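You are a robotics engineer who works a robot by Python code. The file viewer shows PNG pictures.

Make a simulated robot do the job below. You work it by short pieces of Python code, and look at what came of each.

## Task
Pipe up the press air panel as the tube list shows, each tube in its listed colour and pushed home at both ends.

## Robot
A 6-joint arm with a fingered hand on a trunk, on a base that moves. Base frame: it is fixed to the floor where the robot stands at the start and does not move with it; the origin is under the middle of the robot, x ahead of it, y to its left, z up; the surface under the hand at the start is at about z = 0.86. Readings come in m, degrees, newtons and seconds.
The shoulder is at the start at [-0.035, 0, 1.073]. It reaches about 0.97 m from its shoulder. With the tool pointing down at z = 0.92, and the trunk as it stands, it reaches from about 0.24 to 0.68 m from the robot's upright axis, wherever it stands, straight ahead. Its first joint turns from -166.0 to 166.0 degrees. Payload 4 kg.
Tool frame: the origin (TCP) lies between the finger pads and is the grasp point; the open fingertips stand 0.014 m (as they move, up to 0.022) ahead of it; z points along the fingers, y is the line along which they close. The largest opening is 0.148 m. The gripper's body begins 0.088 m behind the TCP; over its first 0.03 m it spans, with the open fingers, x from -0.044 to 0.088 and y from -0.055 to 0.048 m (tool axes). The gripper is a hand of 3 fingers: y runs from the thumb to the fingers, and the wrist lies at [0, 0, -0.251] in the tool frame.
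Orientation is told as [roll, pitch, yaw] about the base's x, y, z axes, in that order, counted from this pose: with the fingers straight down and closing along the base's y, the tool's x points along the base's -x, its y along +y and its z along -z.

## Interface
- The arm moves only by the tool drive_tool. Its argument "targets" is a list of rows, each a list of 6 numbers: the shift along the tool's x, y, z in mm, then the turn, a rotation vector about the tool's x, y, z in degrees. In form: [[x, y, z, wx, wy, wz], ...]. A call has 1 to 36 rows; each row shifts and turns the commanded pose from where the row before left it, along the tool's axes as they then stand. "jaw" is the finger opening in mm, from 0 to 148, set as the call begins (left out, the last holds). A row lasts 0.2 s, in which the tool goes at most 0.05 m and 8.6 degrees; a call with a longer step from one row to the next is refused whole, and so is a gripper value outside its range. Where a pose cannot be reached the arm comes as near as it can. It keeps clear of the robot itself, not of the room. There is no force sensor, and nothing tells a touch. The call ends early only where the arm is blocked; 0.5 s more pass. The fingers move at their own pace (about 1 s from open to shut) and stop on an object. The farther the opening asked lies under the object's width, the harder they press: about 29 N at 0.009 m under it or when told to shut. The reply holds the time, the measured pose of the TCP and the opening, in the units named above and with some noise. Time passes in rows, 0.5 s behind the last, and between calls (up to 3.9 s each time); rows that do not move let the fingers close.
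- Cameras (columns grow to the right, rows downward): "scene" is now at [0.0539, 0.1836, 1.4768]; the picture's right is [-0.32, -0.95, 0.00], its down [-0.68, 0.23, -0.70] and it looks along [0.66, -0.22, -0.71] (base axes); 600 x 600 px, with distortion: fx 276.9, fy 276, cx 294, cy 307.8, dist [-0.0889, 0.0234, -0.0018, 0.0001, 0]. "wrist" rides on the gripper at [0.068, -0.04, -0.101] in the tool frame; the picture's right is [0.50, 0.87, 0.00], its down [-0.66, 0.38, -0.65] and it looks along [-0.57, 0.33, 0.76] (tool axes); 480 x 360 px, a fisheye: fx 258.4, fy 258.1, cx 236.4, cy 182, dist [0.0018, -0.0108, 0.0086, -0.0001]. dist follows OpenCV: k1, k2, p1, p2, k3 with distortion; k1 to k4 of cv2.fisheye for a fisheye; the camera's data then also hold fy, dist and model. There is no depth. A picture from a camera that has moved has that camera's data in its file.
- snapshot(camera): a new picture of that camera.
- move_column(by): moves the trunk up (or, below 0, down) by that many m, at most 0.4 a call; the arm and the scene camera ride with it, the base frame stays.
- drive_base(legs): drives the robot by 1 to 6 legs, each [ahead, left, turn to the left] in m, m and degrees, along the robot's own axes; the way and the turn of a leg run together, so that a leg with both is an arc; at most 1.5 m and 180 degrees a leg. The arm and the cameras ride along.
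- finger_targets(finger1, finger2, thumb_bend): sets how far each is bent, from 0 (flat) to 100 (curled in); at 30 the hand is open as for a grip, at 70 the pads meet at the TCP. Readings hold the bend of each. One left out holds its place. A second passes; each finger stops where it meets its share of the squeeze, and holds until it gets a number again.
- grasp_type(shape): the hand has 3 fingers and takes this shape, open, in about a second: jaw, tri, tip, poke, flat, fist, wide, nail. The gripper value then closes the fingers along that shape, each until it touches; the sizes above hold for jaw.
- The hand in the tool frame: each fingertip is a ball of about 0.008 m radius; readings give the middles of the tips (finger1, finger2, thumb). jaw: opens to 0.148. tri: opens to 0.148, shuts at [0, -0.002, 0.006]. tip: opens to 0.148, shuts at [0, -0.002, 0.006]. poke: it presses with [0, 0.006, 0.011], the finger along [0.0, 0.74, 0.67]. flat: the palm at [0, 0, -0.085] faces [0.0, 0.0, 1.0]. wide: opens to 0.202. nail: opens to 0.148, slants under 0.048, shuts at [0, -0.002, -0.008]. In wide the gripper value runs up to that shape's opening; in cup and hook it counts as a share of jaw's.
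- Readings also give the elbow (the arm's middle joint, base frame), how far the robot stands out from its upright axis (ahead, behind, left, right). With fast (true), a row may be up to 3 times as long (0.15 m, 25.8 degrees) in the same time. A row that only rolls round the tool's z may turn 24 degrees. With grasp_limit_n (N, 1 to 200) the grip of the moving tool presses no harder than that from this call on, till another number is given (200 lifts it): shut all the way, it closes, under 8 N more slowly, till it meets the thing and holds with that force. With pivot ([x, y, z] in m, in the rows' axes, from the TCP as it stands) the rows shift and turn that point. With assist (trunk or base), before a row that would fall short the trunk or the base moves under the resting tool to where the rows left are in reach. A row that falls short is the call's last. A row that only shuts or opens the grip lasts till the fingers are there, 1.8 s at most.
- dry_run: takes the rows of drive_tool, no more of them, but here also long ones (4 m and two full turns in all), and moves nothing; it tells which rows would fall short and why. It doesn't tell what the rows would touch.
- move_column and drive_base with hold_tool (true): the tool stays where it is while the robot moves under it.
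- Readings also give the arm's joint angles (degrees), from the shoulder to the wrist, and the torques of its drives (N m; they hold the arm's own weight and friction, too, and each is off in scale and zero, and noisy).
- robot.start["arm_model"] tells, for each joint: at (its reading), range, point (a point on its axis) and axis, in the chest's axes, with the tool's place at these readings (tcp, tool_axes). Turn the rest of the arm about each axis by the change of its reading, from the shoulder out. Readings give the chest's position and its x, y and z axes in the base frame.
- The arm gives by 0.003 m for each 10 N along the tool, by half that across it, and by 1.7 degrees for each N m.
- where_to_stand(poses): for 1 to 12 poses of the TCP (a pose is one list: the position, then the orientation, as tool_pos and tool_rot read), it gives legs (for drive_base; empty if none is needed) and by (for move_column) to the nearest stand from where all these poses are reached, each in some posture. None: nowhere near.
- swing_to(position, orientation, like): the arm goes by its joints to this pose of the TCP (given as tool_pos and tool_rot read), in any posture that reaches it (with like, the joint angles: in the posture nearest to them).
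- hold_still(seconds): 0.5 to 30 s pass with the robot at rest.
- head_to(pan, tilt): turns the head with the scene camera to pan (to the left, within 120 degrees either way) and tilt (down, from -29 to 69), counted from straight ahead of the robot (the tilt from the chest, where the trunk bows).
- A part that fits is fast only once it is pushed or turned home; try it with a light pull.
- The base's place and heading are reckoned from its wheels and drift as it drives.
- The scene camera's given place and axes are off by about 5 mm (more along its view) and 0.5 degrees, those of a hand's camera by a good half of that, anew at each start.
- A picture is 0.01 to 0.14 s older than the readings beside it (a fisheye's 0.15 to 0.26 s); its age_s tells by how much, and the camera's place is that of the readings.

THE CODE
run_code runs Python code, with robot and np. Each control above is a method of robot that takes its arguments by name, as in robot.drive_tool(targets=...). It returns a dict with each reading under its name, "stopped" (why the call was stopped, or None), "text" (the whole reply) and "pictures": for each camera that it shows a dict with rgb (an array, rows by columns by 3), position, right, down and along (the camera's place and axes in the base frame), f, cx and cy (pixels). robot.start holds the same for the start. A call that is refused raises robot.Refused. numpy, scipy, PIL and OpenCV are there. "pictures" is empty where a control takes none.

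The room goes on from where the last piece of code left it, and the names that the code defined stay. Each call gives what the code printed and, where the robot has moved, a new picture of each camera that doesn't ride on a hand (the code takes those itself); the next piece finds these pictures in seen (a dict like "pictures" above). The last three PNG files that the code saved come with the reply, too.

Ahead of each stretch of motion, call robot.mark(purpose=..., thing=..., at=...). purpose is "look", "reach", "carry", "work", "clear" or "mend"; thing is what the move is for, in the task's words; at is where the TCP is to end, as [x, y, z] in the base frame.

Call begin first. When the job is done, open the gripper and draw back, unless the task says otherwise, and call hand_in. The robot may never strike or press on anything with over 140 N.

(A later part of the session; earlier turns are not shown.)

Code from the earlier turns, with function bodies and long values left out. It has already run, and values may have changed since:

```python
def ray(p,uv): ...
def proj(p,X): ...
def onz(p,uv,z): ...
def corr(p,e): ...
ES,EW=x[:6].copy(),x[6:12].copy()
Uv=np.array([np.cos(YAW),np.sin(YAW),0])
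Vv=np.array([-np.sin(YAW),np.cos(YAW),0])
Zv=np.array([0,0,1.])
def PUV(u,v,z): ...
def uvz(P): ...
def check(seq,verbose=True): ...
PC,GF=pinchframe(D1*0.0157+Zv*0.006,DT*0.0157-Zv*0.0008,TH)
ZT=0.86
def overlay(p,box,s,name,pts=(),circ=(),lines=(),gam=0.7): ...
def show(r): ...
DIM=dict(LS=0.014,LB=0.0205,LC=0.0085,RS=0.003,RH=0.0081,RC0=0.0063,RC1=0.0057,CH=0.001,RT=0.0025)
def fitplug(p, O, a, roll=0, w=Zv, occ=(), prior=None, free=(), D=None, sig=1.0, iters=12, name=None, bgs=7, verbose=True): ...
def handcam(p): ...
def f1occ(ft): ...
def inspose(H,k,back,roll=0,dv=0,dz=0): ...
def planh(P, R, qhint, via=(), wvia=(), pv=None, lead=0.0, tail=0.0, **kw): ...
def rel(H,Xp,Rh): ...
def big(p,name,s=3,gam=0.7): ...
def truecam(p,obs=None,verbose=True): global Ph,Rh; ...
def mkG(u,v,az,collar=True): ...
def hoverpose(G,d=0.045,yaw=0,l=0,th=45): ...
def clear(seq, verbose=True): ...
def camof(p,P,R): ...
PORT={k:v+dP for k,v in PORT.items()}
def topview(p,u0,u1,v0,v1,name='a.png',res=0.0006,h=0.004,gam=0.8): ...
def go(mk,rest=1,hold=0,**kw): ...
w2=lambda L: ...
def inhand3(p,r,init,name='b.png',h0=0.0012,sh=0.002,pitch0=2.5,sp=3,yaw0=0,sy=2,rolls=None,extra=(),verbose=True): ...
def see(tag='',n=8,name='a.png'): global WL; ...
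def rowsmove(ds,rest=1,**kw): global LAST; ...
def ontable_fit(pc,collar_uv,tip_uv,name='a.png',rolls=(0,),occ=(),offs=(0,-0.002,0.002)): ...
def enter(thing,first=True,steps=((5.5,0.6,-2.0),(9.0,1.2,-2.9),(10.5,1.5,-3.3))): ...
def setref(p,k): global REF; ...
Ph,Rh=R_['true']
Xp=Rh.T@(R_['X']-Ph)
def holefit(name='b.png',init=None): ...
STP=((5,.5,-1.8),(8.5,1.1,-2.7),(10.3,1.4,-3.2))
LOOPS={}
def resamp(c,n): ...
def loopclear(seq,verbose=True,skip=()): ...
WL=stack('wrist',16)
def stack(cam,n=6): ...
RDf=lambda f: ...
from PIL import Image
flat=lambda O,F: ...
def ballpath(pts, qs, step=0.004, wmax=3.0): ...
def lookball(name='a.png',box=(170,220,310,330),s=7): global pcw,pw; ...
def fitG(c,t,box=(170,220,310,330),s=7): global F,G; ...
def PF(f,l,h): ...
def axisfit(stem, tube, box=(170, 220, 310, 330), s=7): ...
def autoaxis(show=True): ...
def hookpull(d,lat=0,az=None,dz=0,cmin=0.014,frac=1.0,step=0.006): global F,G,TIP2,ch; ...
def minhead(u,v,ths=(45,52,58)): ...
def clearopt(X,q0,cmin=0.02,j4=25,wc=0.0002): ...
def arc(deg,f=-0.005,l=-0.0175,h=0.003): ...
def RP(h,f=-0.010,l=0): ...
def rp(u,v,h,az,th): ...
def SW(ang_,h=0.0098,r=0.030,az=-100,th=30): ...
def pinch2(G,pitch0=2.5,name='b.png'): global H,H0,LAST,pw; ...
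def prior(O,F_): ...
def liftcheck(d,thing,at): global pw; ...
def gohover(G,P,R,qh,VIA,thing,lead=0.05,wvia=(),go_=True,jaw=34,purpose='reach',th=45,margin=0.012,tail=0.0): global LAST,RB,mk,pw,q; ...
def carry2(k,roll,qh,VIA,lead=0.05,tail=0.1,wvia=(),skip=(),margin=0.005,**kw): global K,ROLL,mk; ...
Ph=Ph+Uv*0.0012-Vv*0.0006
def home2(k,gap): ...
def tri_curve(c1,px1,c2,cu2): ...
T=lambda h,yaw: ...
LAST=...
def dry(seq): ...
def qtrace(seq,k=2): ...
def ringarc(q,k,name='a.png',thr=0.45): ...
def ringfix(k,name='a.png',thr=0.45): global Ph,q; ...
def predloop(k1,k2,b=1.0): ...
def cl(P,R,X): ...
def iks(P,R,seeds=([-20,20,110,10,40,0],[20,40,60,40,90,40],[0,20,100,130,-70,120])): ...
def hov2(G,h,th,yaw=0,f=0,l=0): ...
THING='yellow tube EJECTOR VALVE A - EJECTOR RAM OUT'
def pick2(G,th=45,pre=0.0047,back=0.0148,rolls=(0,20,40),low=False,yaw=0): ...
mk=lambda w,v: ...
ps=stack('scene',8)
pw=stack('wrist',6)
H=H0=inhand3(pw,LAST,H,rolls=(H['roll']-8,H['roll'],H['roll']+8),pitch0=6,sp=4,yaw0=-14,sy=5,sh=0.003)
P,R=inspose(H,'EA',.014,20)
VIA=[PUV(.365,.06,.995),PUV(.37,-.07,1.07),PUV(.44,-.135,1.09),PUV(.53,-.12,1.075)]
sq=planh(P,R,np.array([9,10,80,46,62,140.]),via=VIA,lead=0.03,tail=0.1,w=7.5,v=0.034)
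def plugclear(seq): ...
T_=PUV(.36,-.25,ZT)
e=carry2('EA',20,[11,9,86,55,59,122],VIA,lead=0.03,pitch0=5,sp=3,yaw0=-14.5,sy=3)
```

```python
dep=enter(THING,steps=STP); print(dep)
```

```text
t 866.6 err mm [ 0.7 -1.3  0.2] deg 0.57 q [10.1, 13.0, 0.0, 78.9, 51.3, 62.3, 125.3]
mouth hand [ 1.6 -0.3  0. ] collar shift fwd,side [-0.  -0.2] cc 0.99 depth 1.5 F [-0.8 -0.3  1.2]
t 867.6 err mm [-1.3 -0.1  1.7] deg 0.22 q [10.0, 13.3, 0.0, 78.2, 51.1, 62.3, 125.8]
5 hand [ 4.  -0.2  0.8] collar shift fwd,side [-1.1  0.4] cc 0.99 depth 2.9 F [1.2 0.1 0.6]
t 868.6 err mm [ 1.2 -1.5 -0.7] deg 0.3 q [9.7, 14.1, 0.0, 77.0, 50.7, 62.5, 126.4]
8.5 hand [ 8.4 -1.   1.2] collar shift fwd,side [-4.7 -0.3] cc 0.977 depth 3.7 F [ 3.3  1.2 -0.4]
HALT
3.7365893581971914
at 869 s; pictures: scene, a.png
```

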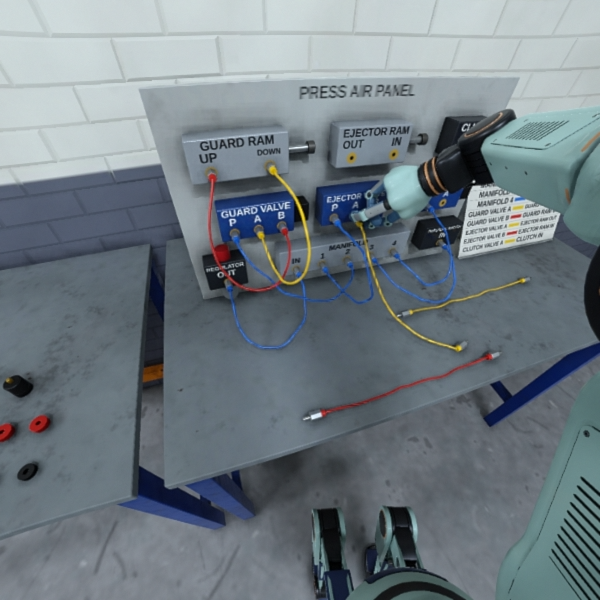

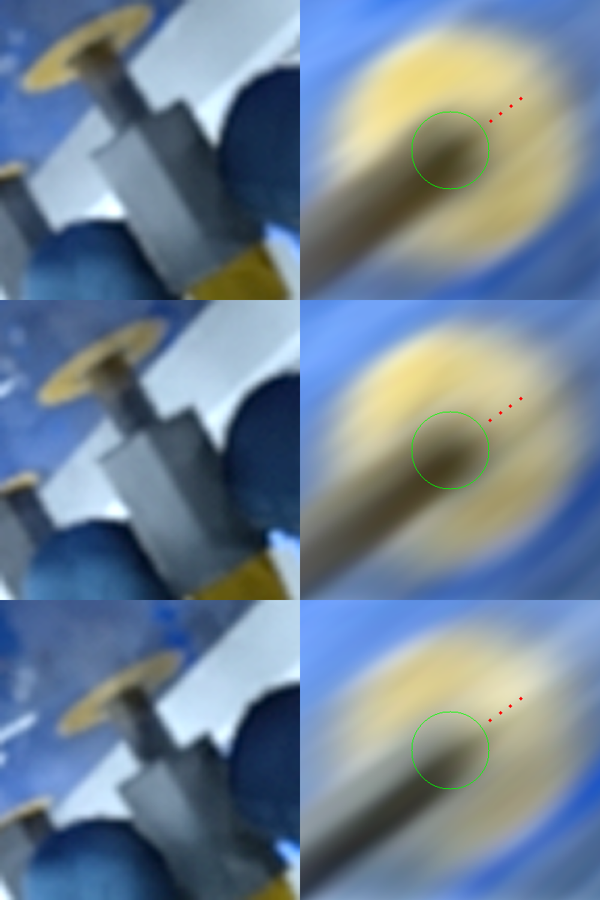

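```python
show(LAST); Hs=dict(H); Hs['O']=H['O']-H['a']*0.0047
f,e,a=holefit(init=Hs); print(e,a, 'pinch',(f['F'].T@(np.array(LAST['fingertips'])[:2].mean(0)-f['O'])*1000).round(1),'rms',f['rms'],'roll',f['roll'])
big(WL,'w.png',2); print(uvz(camof(WL,Ph,Rh)['position']-PORT['EA']))
```

```text
868.6 fingers [64.0, 71.0, 100.0] [[0.0132, 0.0121, 0.0072], [-0.008, -0.001, 0.0024], [0.0002, 0.0282, -0.04]] 0.0364
tip-port uvz mm [ 4.1 -0.5  0.4] yaw,pitch [-6.9  4.9]
[ 4.1478 -0.4769  0.3786] [ 0.989  -0.1207  0.0857] pinch [-9.7 -2.1  3.6] rms 5.671326917494175 roll 8.75214470149514
[-0.0293 -0.1076  0.0784]
at 869 s; pictures: b.png, w.png
```

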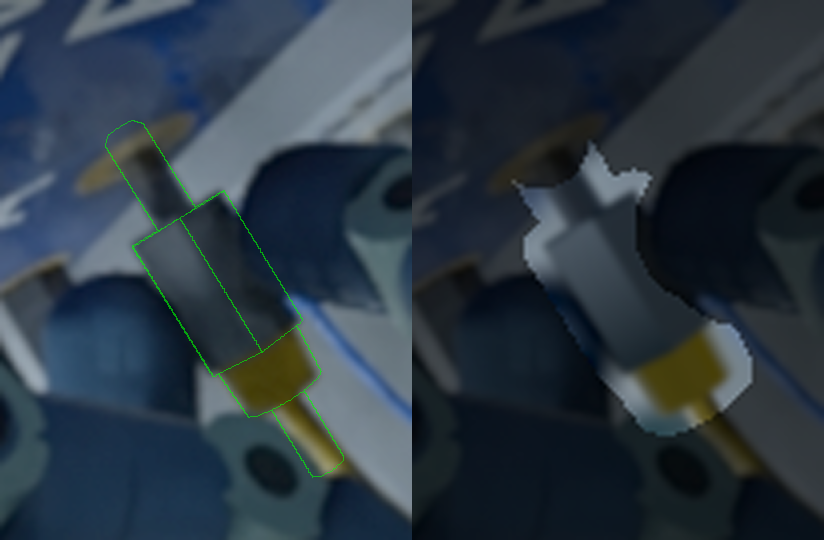

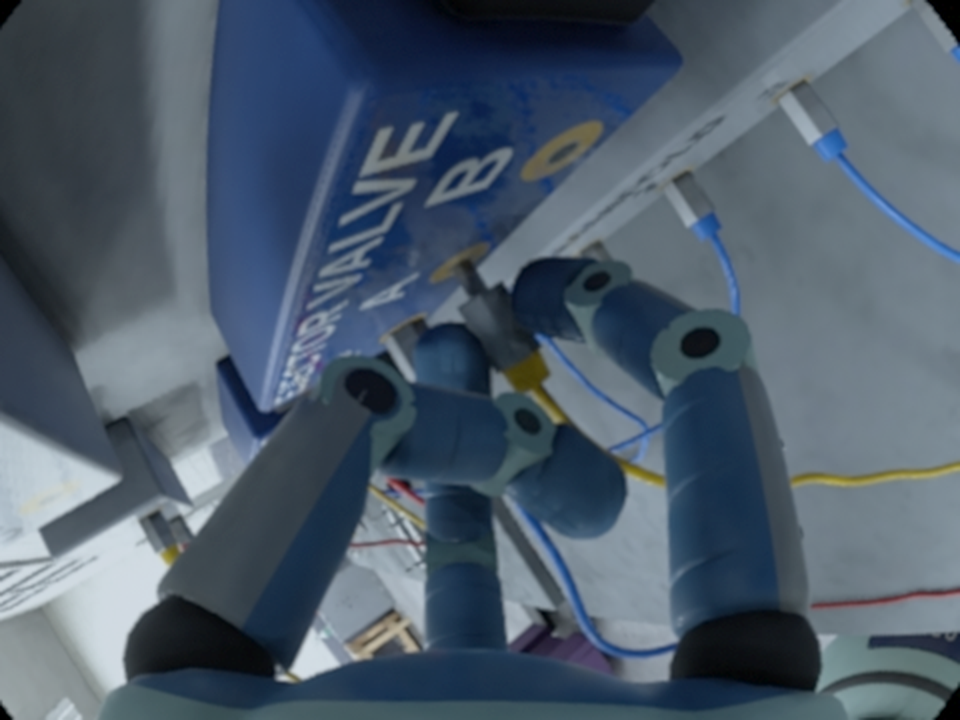

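```python
Hs=f
rowsmove([-Vv*.0018+Zv*.0012],rest=1); see('straighten'); show(LAST)
f,e,a=holefit(init=Hs); print('pinch',(f['F'].T@(np.array(LAST['fingertips'])[:2].mean(0)-f['O'])*1000).round(1),'rms',f['rms'],'roll',f['roll'])
```

```text
straighten hand [ 8.3 -2.1  2.1] collar shift fwd,side [-3.8  2.5] cc 0.877 depth 4.5 F [ 1.5 -0.6  1.6]
869.7 fingers [65.0, 72.0, 100.0] [[0.0115, 0.012, 0.0072], [-0.009, -0.0041, 0.0037], [0.0002, 0.0282, -0.04]] 0.0358
tip-port uvz mm [ 4.4 -0.2  0.3] yaw,pitch [-5.5  1.7]
pinch [-9.1 -1.1  4. ] rms 5.707294553720359 roll 9.781301986380365
at 870 s; pictures: scene, a.png, b.png
```

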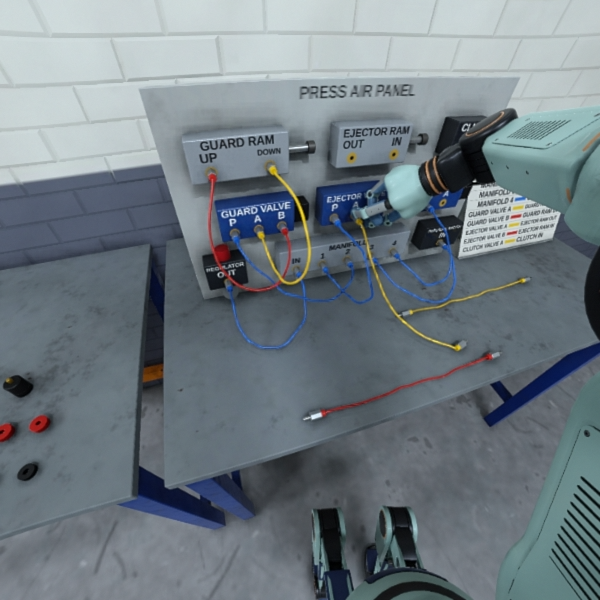

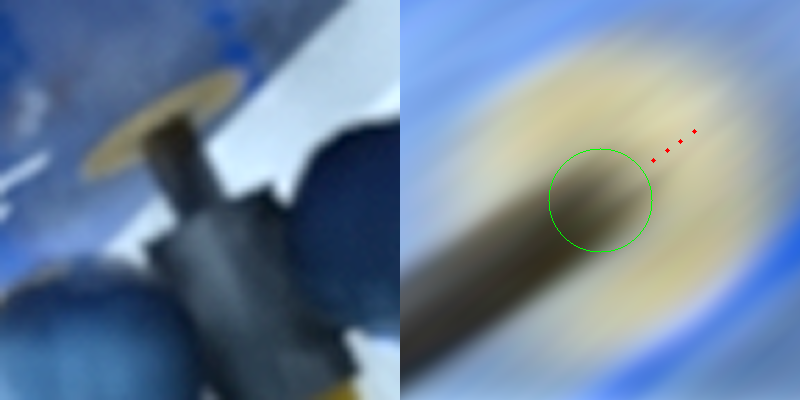

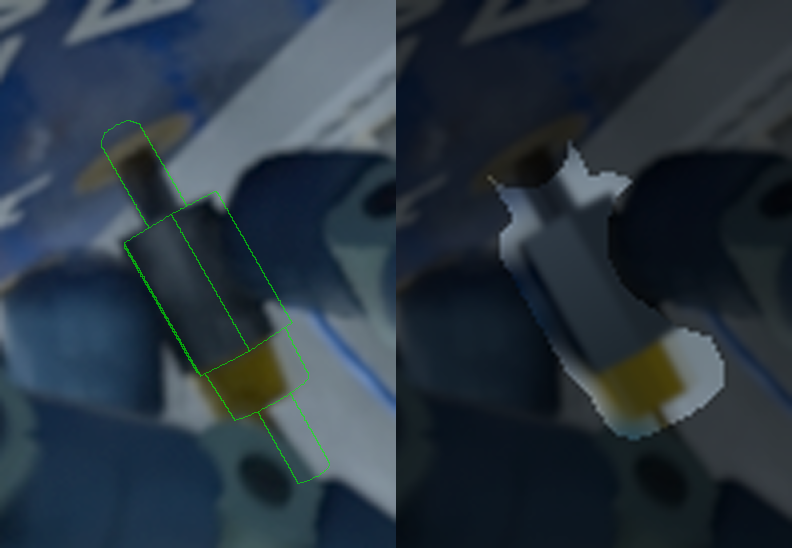

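```python
def holefit2(dep0=0.0045,name='b.png',sn=0.0008):
    ft=np.array(LAST['fingertips']); mid=(ft[0]+ft[1])/2; qh_=handcam(WL); n=ft[1]-ft[0]; n/=np.linalg.norm(n); Uh=Rh.T@Uv
    def prior(O,F):
        n_=n-F[:,0]*(n@F[:,0]); n_/=np.linalg.norm(n_); d=mid-O; t=uvz(Rh@(O+F[:,0]*((Xp-O)@Uh)/(F[:,0]@Uh)-Xp))
        return 3*np.array([d@n_/sn,(d@np.cross(F[:,0],n_)-0.001)/0.002,t[1]/0.0003,t[2]/0.0003])
    occ=f1occ(ft)+[(Xp+Uh*0.002,0.0062)]+THUMB; kw=dict(w=GF[:,2],occ=occ,prior=prior,verbose=False,bgs=8); fs=[]
    for dv,dz in ((0,0),(0,-0.07),(-0.05,-0.05),(0.05,-0.05),(-0.07,0.03)):
        a=Rh.T@(Uv+Vv*dv+Zv*dz); a/=np.linalg.norm(a)
        for ro in (0,20,40): fs.append(fitplug(qh_,Xp+a*(dep0-DIM['LS']),a,ro,iters=7,**kw))
    fs.sort(key=lambda f:f['rms']); print([(round(f['rms'],2),np.degrees(uvz(Rh@f['a'])[1:]).round(1).tolist()) for f in fs[:5]]); f=fs[0]
    f=fitplug(qh_,f['O'],f['a'],f['roll'],name=name,**kw); f['tip']=f['O']+f['a']*DIM['LS']; e=rel(f,Xp,Rh)
    print('tips in plug frame',((ft[:2]-f['O'])@f['F']*1000).round(1).tolist()); return f
hq=handcam(WL); THUMB=[(hq['position']+ray(hq,np.array([uv]))[0]*0.085,r_) for uv,r_ in (((263,211),0.0052),((240,206),0.005),((290,238),0.008))]
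f=holefit2(); big(WL,'w.png',2)
I=WL['rgb'][110:230,190:310].astype(float); Image.fromarray((255*np.clip(I/150,0,1)**0.7).astype(np.uint8)).resize((840,840),Image.BICUBIC).save('c.png')
```

```text
[(np.float64(5.27), [-5.4, -3.3]), (np.float64(5.54), [-6.2, -2.0]), (np.float64(5.55), [-6.5, -1.7]), (np.float64(5.56), [-6.1, -1.9]), (np.float64(5.58), [-6.5, -1.6])]
tip-port uvz mm [ 4.4 -0.6 -0.3] yaw,pitch [-6.3 -2.4]
tips in plug frame [[-10.2, -12.5, -3.8], [-8.3, 9.8, 9.9]]
at 870 s; pictures: b.png, w.png, c.png
```

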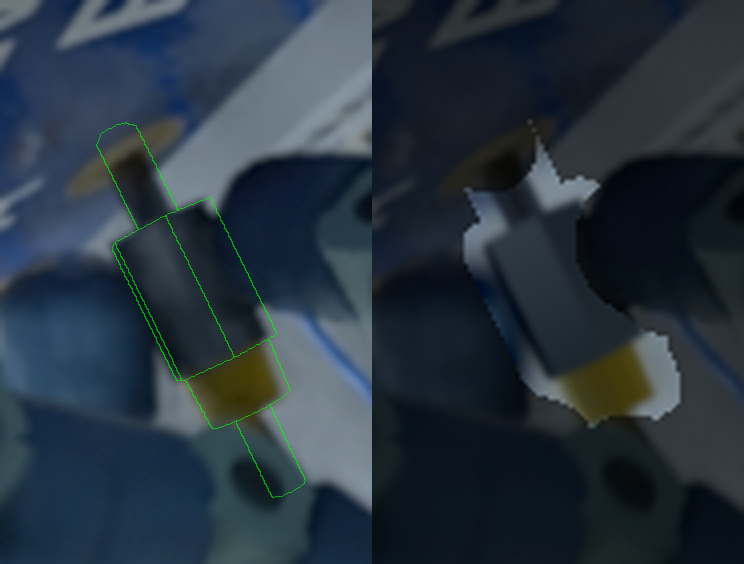

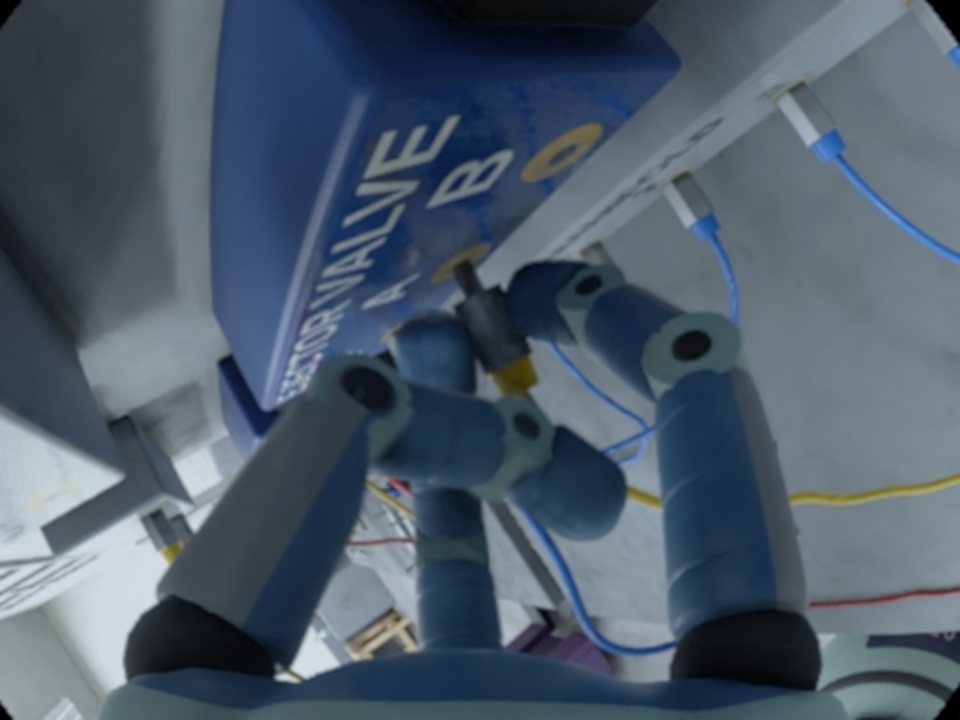

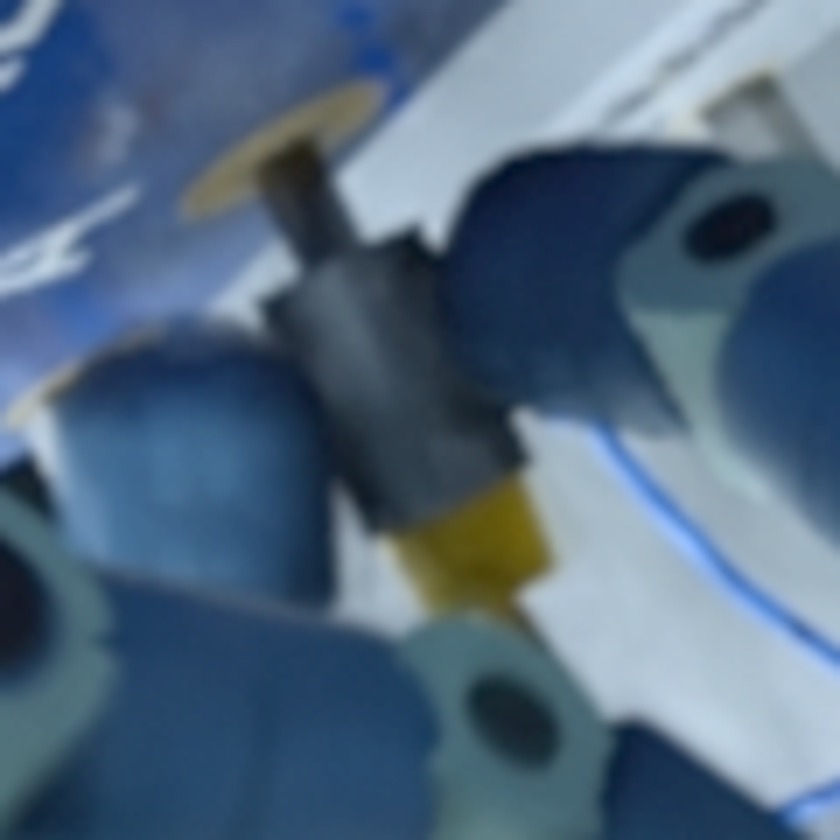

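```python
r=robot.snapshot(camera='wrist'); print({k:v for k,v in r.items() if k in('time','fingertips','bend','opening','tool_pos')})
WL=stack('wrist',8); I=WL['rgb'][110:230,190:310].astype(float); Image.fromarray((255*np.clip(I/150,0,1)**0.7).astype(np.uint8)).resize((840,840),Image.BICUBIC).save('c.png')
```

```text
{}
at 870 s; pictures: c.png
```

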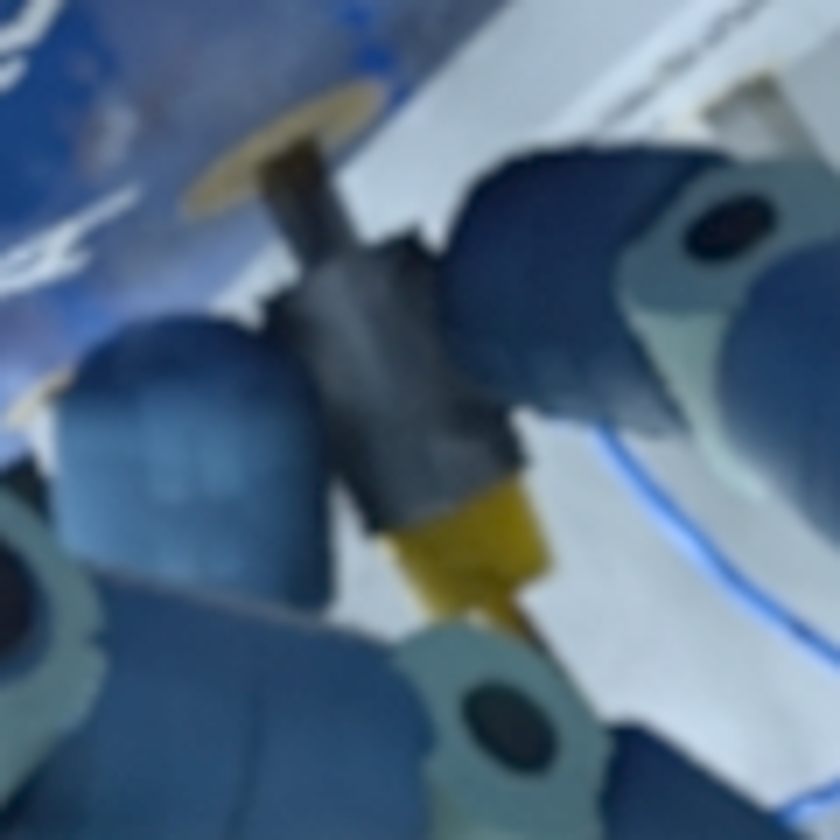

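```python
LAST=robot.hold_still(seconds=0.5); show(LAST); see('rest'); f=holefit2(sn=0.0005)
hq=handcam(WL); ft=np.array(LAST['fingertips']); print(proj(hq,ft))
overlay(hq,(190,110,310,230),7,'c.png',lines=[[ft[i]+0.008*(np.cos(t)*hq['right']+np.sin(t)*hq['down']) for t in np.linspace(0,6.283,30)] for i in (0,1)],gam=0.55)
print('tips vs port uvz',(uvz(Ph+ft@Rh.T-REF['X'])*1000).round(1))
```

```text
870.9 fingers [65.0, 73.0, 100.0] [[0.0115, 0.012, 0.0072], [-0.0058, -0.0069, 0.0003], [0.0011, 0.0283, -0.0405]] 0.0368
rest hand [ 8.3 -2.1  2.3] collar shift fwd,side [-3.6  2.6] cc 0.858 depth 4.7 F [ 1.6 -0.4  0.5]
[(np.float64(6.07), [-3.6, -5.7]), (np.float64(6.39), [-5.4, -2.5]), (np.float64(6.39), [-5.6, -2.3]), (np.float64(6.42), [-2.8, -4.2]), (np.float64(6.43), [-4.9, -2.4])]
tip-port uvz mm [ 4.1 -0.3 -0.5] yaw,pitch [-3.6 -5.7]
tips in plug frame [[-9.8, -12.1, -5.1], [-7.4, 7.1, 13.1]]
[[268.5609 154.0537]
 [219.1944 170.8859]
 [295.4924 252.0336]]
tips vs port uvz [[-21.2  -8.5  -6.8]
 [-15.7   3.5  16.2]
 [-64.5 -20.3  18.5]]
at 871 s; pictures: scene, a.png, b.png, c.png
```

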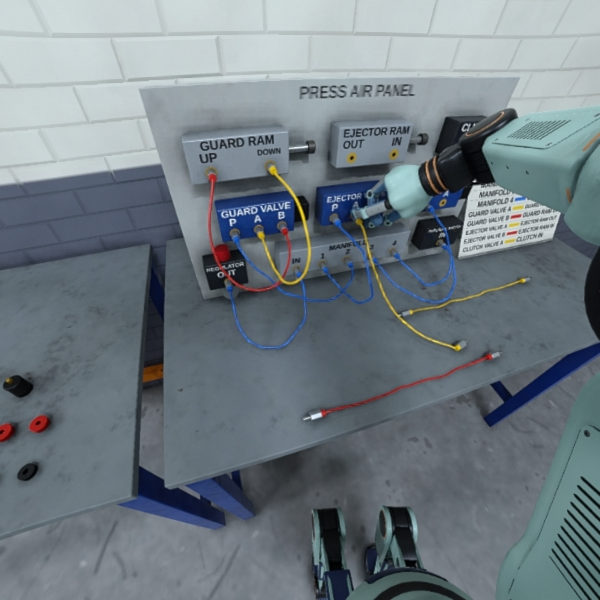

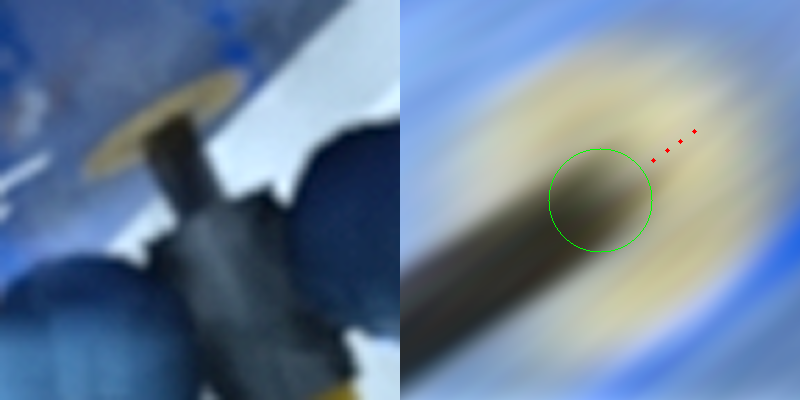

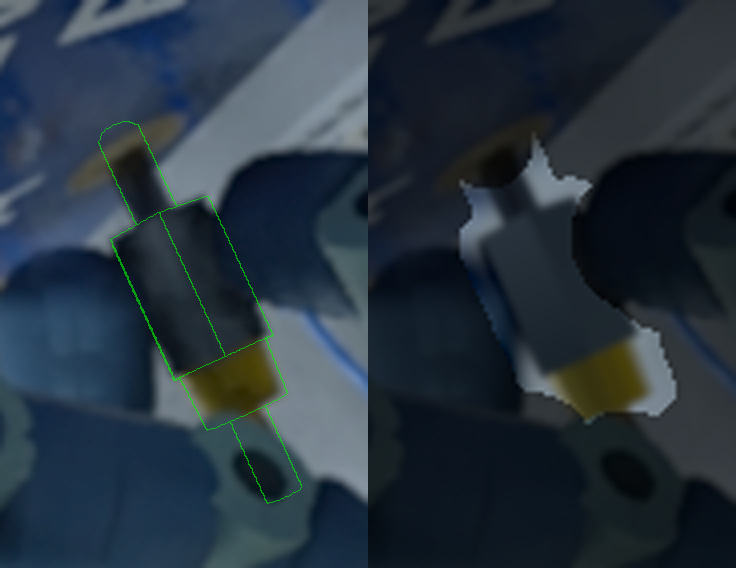

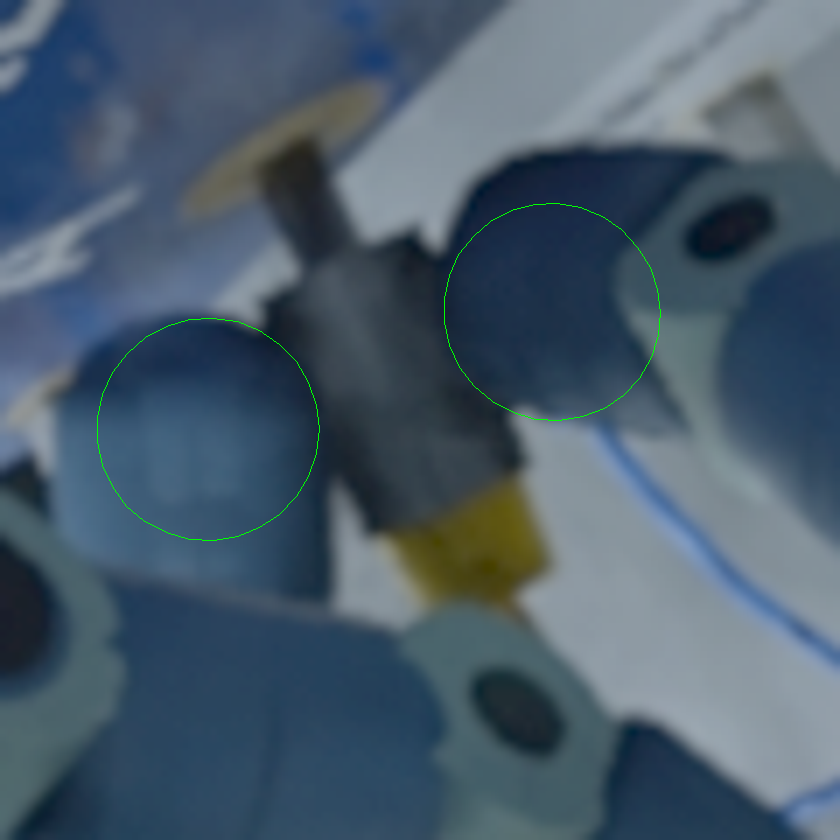

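```python
def step2(d,tag='',rest=2):
    global Hs
    rowsmove([PUV(*x)*1e-3 for x in d],rest=rest); show(LAST); see(tag); Hs=holefit2(dep0=globals().get('DEP',0.0045),sn=0.0006)
    print('tips vs port uvz',(uvz(Ph+np.array(LAST['fingertips'])[:2]@Rh.T-REF['X'])*1000).round(1).tolist())
step2([(0.2,-1.0,-1.6)],'align')
```

```text
872.0 fingers [71.0, 78.0, 100.0] [[0.0051, 0.0066, 0.005], [0.0043, -0.0079, -0.0036], [0.0011, 0.0283, -0.0405]] 0.0354
align hand [ 9.3 -5.6 -0.9] collar shift fwd,side [-4.6  0.2] cc 0.692 depth 4.8 F [1.6 4.5 3.3]
[(np.float64(6.28), [18.0, -17.3]), (np.float64(6.3), [18.5, -17.8]), (np.float64(6.4), [19.3, -17.7]), (np.float64(6.53), [24.6, -16.2]), (np.float64(6.54), [24.8, -15.8])]
tip-port uvz mm [-1.4 -0.4  0.8] yaw,pitch [ 18.2 -17.5]
tips in plug frame [[-3.0, -3.9, -8.2], [-3.6, -2.8, 8.7]]
tips vs port uvz [[-19.1, -7.3, -2.6], [-13.3, -10.7, 12.9]]
at 873 s; pictures: scene, a.png, b.png
```

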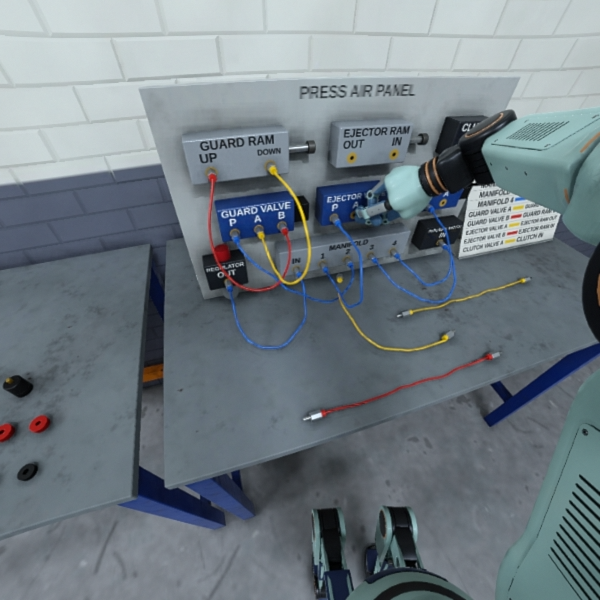

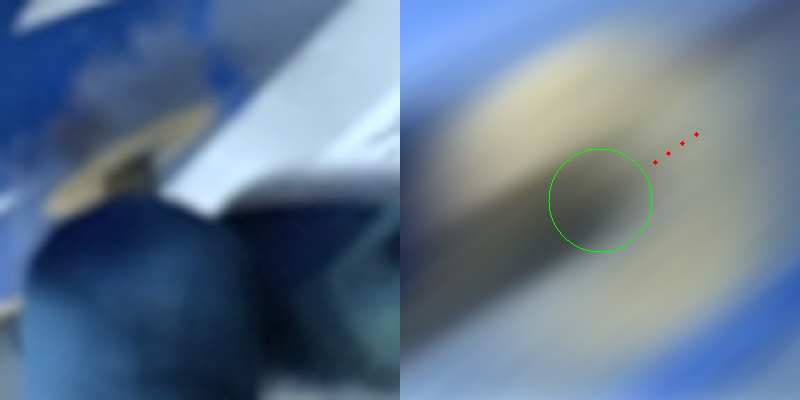

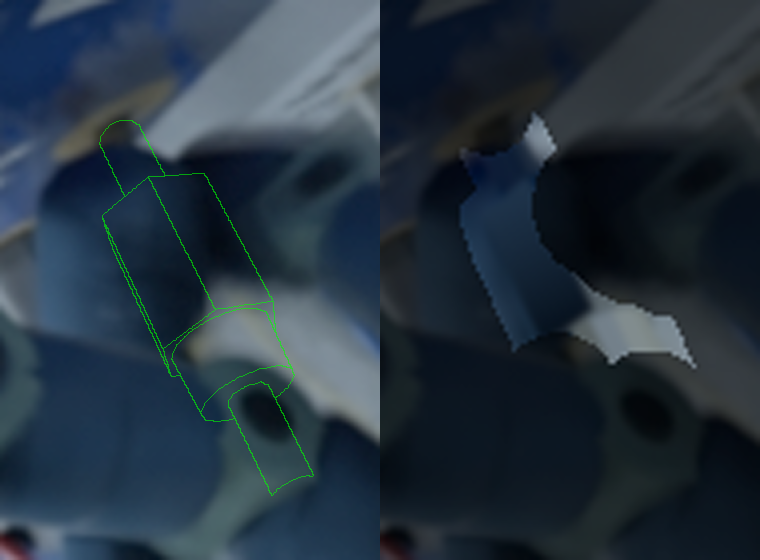

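```python
ps=stack('scene',12); topview(ps,0.25,0.70,-0.50,0.15,name='a.png',res=0.0005)
Image.fromarray(ps['rgb'][215:380,270:510]).resize((1440,990),Image.BICUBIC).save('b.png')
pw=stack('wrist',8); big(pw,'w.png',2)
```

```text
at 874 s; pictures: a.png, b.png, w.png
```

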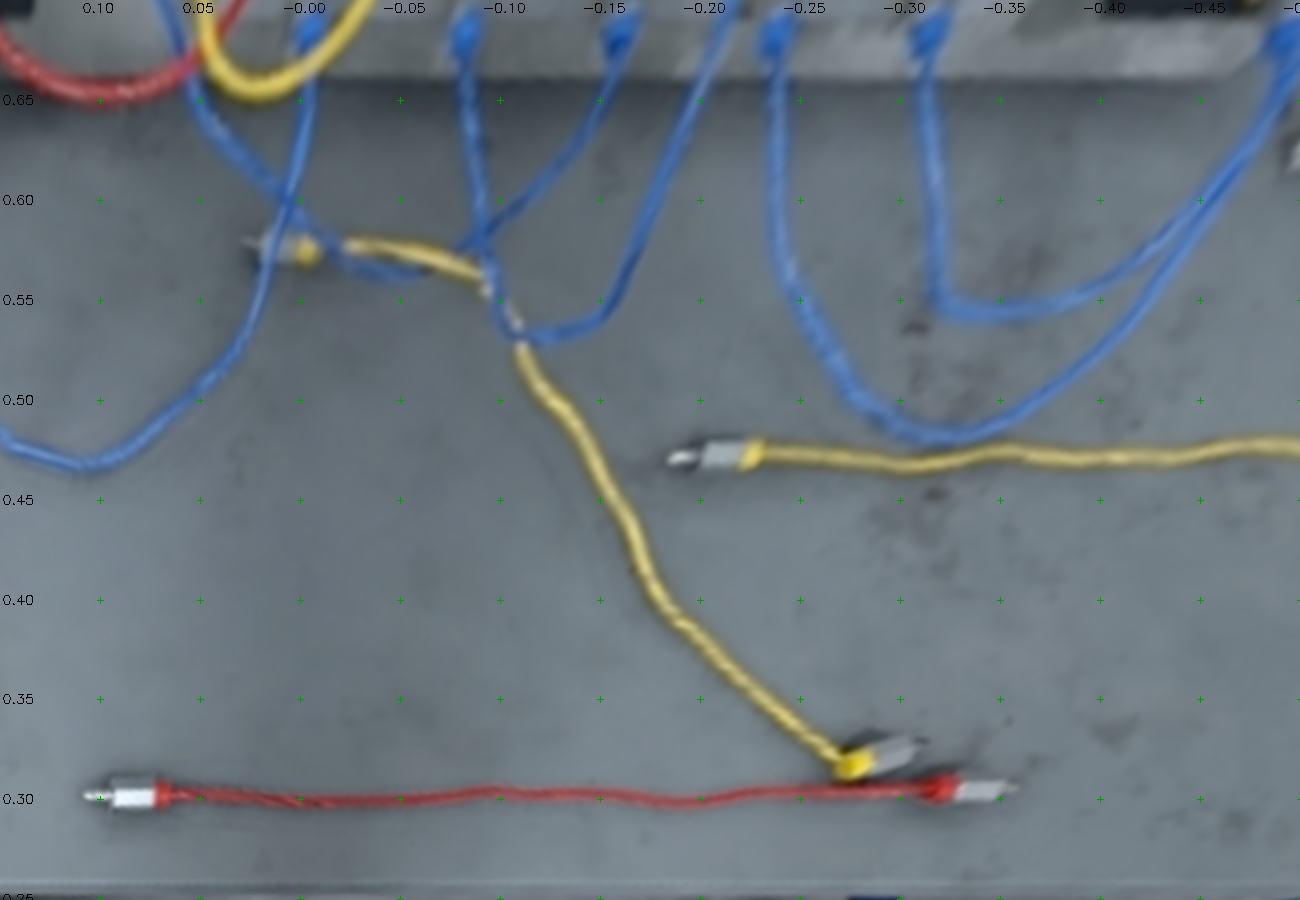

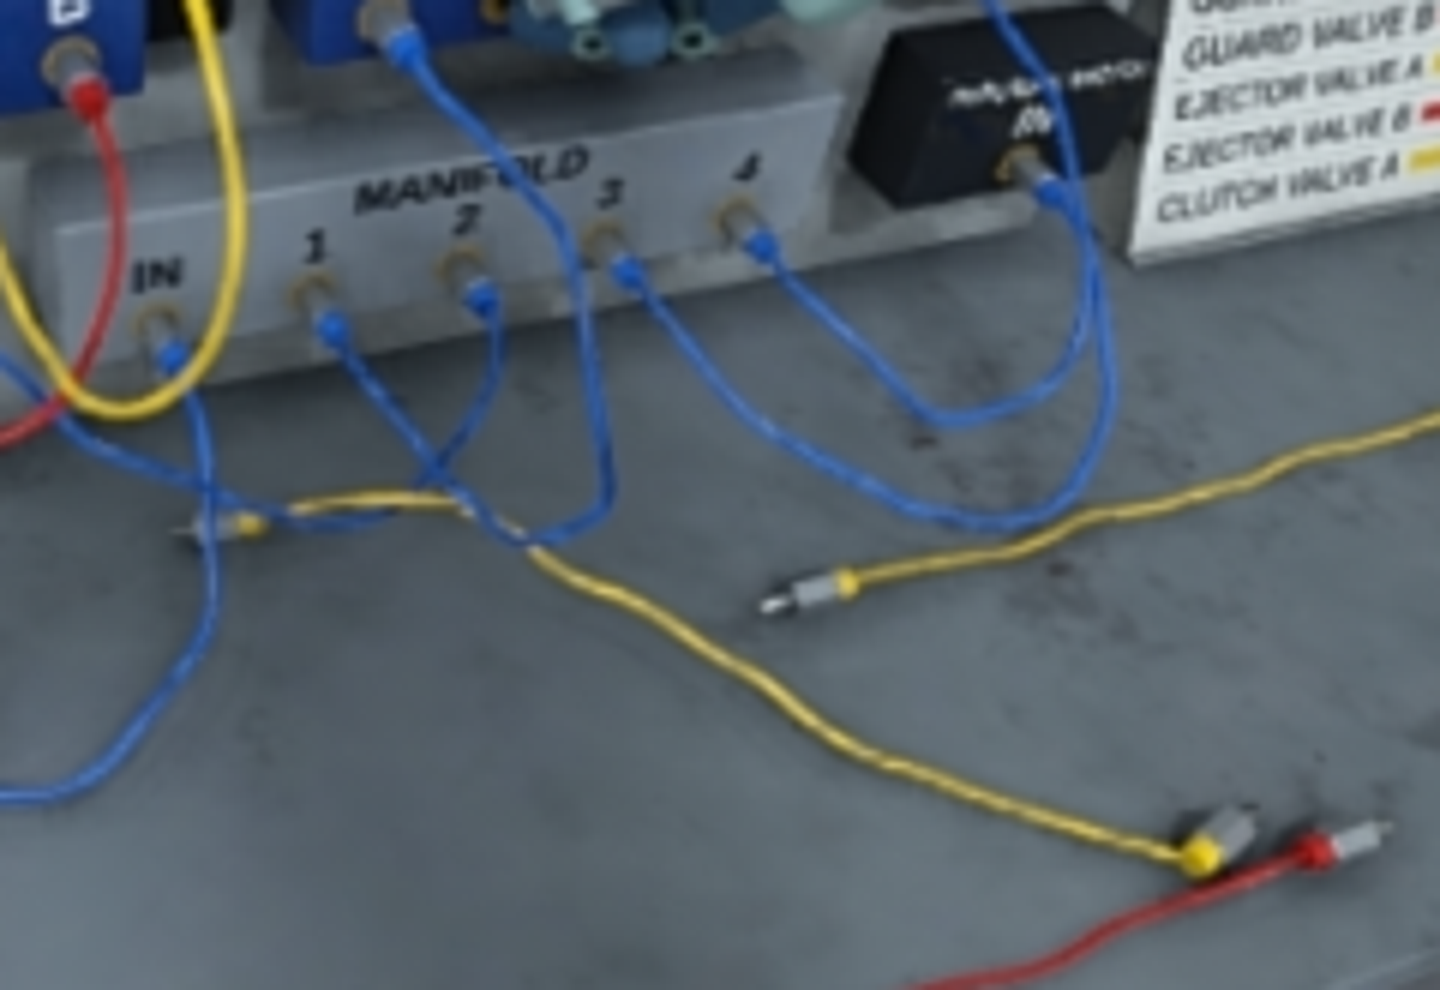

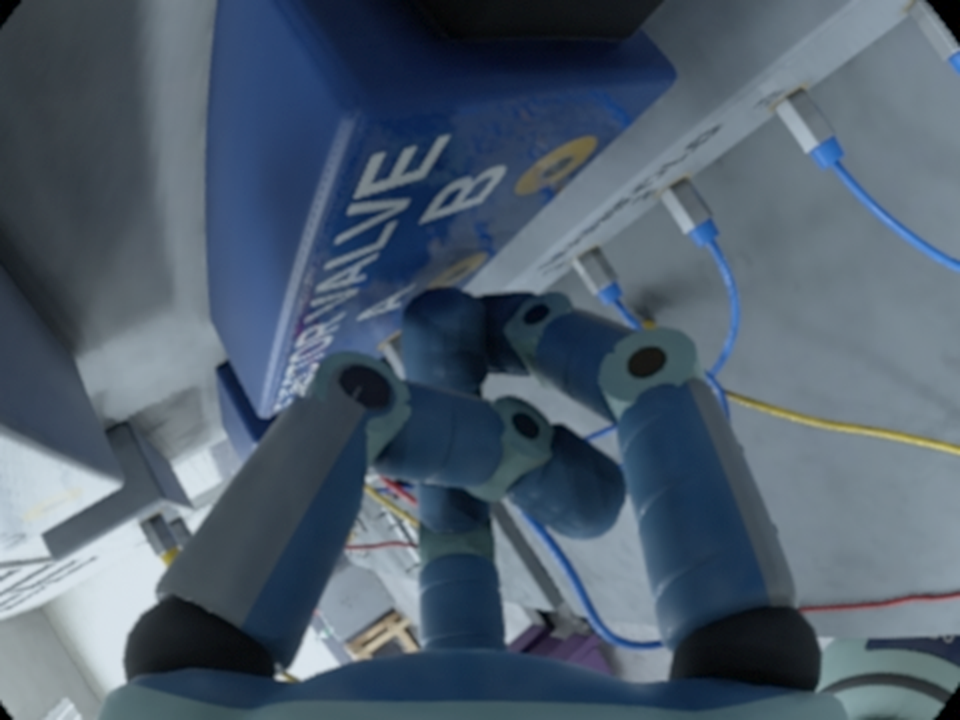

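```python
ps=stack('scene',16); pw=stack('wrist',12); q=truecam(pw); pc=corr(ps,ES)
print('collar by scene',uvz(onz(pc,[(311.3,301.7)],ZT+.007)),'by wrist',uvz(onz(q,[(324.5,162.3)],ZT+.007)))
print('tube by wrist',uvz(onz(q,w2([(735,399),(780,412),(830,427),(900,437),(955,450)]),ZT+.003)).round(3).tolist())
print('tube by scene',uvz(onz(pc,np.array([(350,498),(440,498),(540,555),(620,595),(700,648),(830,735),(900,765)])/6+[270-.42,215-.42],ZT+.003)).round(3).tolist())
Image.fromarray(ps['rgb'][275:325,290:370]).resize((1280,800),Image.BICUBIC).save('b.png')
Image.fromarray(pw['rgb'][110:260,270:430]).resize((960,900),Image.BICUBIC).save('a.png')
```

```text
rings [] true-read uvz mm [0.3 1.9 0.2] deg 0.33
collar by scene [[ 0.5724 -0.0029  0.8682]] by wrist [[0.5657 0.0089 0.8682]]
tube by wrist [[0.496, -0.021, 0.864], [0.478, -0.048, 0.864], [0.459, -0.077, 0.864], [0.44, -0.12, 0.864], [0.422, -0.151, 0.864]]
tube by scene [[0.578, -0.049, 0.864], [0.567, -0.086, 0.864], [0.524, -0.112, 0.864], [0.495, -0.133, 0.864], [0.461, -0.151, 0.864], [0.408, -0.177, 0.864], [0.388, -0.195, 0.864]]
at 874 s; pictures: b.png, a.png
```

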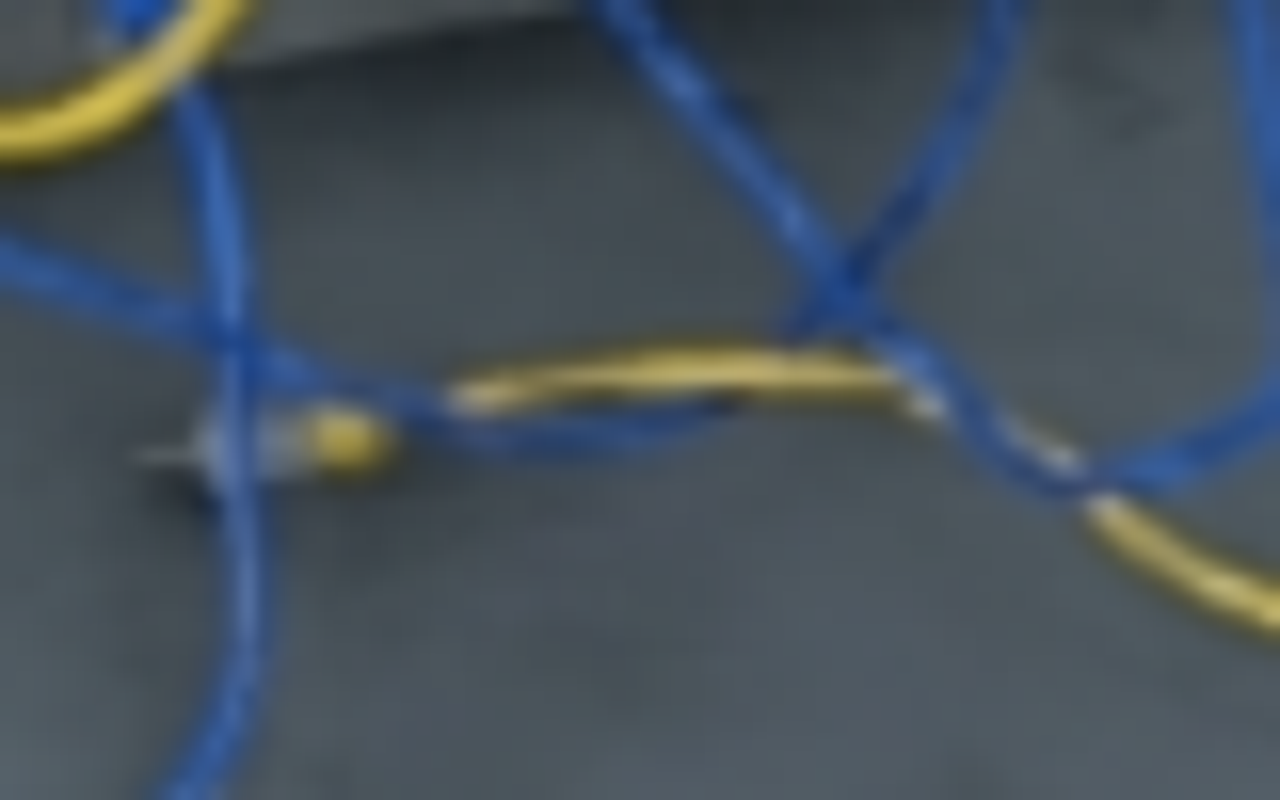

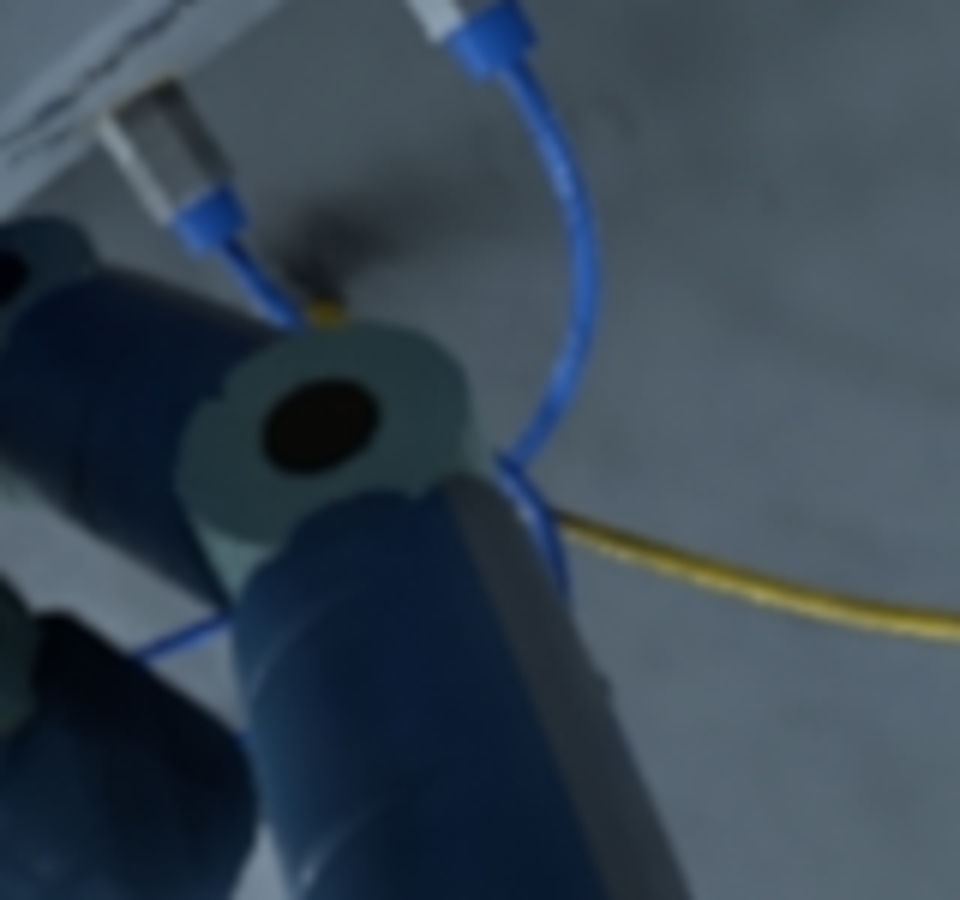

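```python
scy=np.array([(250,522),(300,508),(350,498),(400,496),(440,498),(490,520),(540,555),(580,582),(620,595),(700,648),(770,690),(830,735),(900,765),(1000,800),(1100,838),(1190,858)])/6+[270-.42,215-.42]
cs=resamp(scy,300); Ds=ray(pc,cs); 
for uv in [(324.5,162.3),(367,199),(390,206),(415,213.3),(450,218.3),(477,224.5)]:
    d=ray(q,np.array([uv]))[0]; n=np.cross(Ds,d); n/=np.linalg.norm(n,axis=1)[:,None]; e=np.abs(n@(q['position']-pc['position'])); i=e.argmin()
    t=np.linalg.lstsq(np.c_[d,-Ds[i]],pc['position']-q['position'],rcond=None)[0]; print(uv,uvz(q['position']+d*t[0]).round(3),round(e[i]*1000,1))
print('M2-GP',uvz(LOOPS['M2-GP'][:24:3]).round(3).tolist()); print('EP-M1',uvz(LOOPS['EP-M1'][::4]).round(3).tolist())
G=ontable_fit(pc,(270+1196/6-.42,215+858/6-.42),(270+1255/6-.42,215+808/6-.42),rolls=(0,30))
for az in (-100,-90,-80,-70,-60,-50,-40,-30):
    print(az,[iks(*hoverpose(mkG(.33,-.28,az),0,th=th)) for th in (45,38)])
```

```text
(324.5, 162.3) [0.567 0.001 0.877] 1.9
(367, 199) [ 0.515 -0.06   0.919] 0.1
(390, 206) [ 0.498 -0.078  0.913] 0.5
(415, 213.3) [ 0.477 -0.097  0.903] 0.4
(450, 218.3) [ 0.454 -0.129  0.889] 0.5
(477, 224.5) [ 0.431 -0.154  0.878] 0.2
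M2-GP [[0.59, -0.107, 0.942], [0.571, -0.103, 0.942], [0.553, -0.095, 0.942], [0.536, -0.085, 0.943], [0.521, -0.073, 0.944], [0.507, -0.059, 0.947], [0.497, -0.044, 0.952], [0.49, -0.027, 0.959]]
EP-M1 [[0.59, -0.059, 1.062], [0.564, -0.06, 1.065], [0.538, -0.06, 1.068], [0.512, -0.06, 1.069], [0.487, -0.057, 1.065], [0.463, -0.054, 1.054], [0.445, -0.053, 1.036], [0.438, -0.055, 1.012], [0.443, -0.057, 0.987], [0.455, -0.063, 0.965], [0.474, -0.068, 0.948], [0.497, -0.068, 0.938], [0.522, -0.061, 0.934], [0.546, -0.053, 0.936], [0.571, -0.046, 0.94]]
O uvz [ 0.3236 -0.2963  0.8684] az -72.9 init az -73.8 roll -8 rms 10.9
-100 [[[2, 8, 120, -62, 52, -54], [2, 8, 120, 118, -52, 126]], [[6, 7, 118, -52, 48, -65], [6, 7, 118, 128, -48, 115]]]
-90 [[[3, 5, 125, -69, 44, -55], [3, 5, 125, 111, -44, 125]], [[7, 4, 122, -57, 40, -69], [7, 4, 122, 123, -40, 111]]]
-80 [[[5, 2, 129, -78, 37, -56], [5, 2, 129, 102, -37, 124]], [[9, 1, 126, -62, 32, -73], [9, 1, 126, 118, -32, 107]]]
-70 [[[8, 0, 133, -90, 28, -54], [8, 0, 133, 90, -28, 126]], [[12, -1, 129, -67, 24, -78], [12, -1, 129, 113, -24, 102]]]
-60 [[[13, -2, 136, -107, 20, -48], [13, -2, 136, 73, -20, 132]], [[15, -2, 132, -72, 15, -84], [15, -2, 132, 108, -15, 96]]]
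-50 [[[18, -3, 138, -139, 13, -26], [18, -3, 138, 41, -13, 154]], [[19, -3, 133, -75, 6, -92], [19, -3, 133, 105, -6, 88]]]
-40 [[[23, -4, 139, -14, -12, -162]], [[24, -3, 134, -92, -4, -85], [24, -3, 134, 88, 4, 95]]]
-30 [[[29, -3, 139, 127, 19, 45], [29, -3, 139, -53, -19, -135]], [[28, -3, 133, -92, -13, -95], [28, -3, 133, 88, 13, 85]]]
at 874 s; pictures: a.png
```

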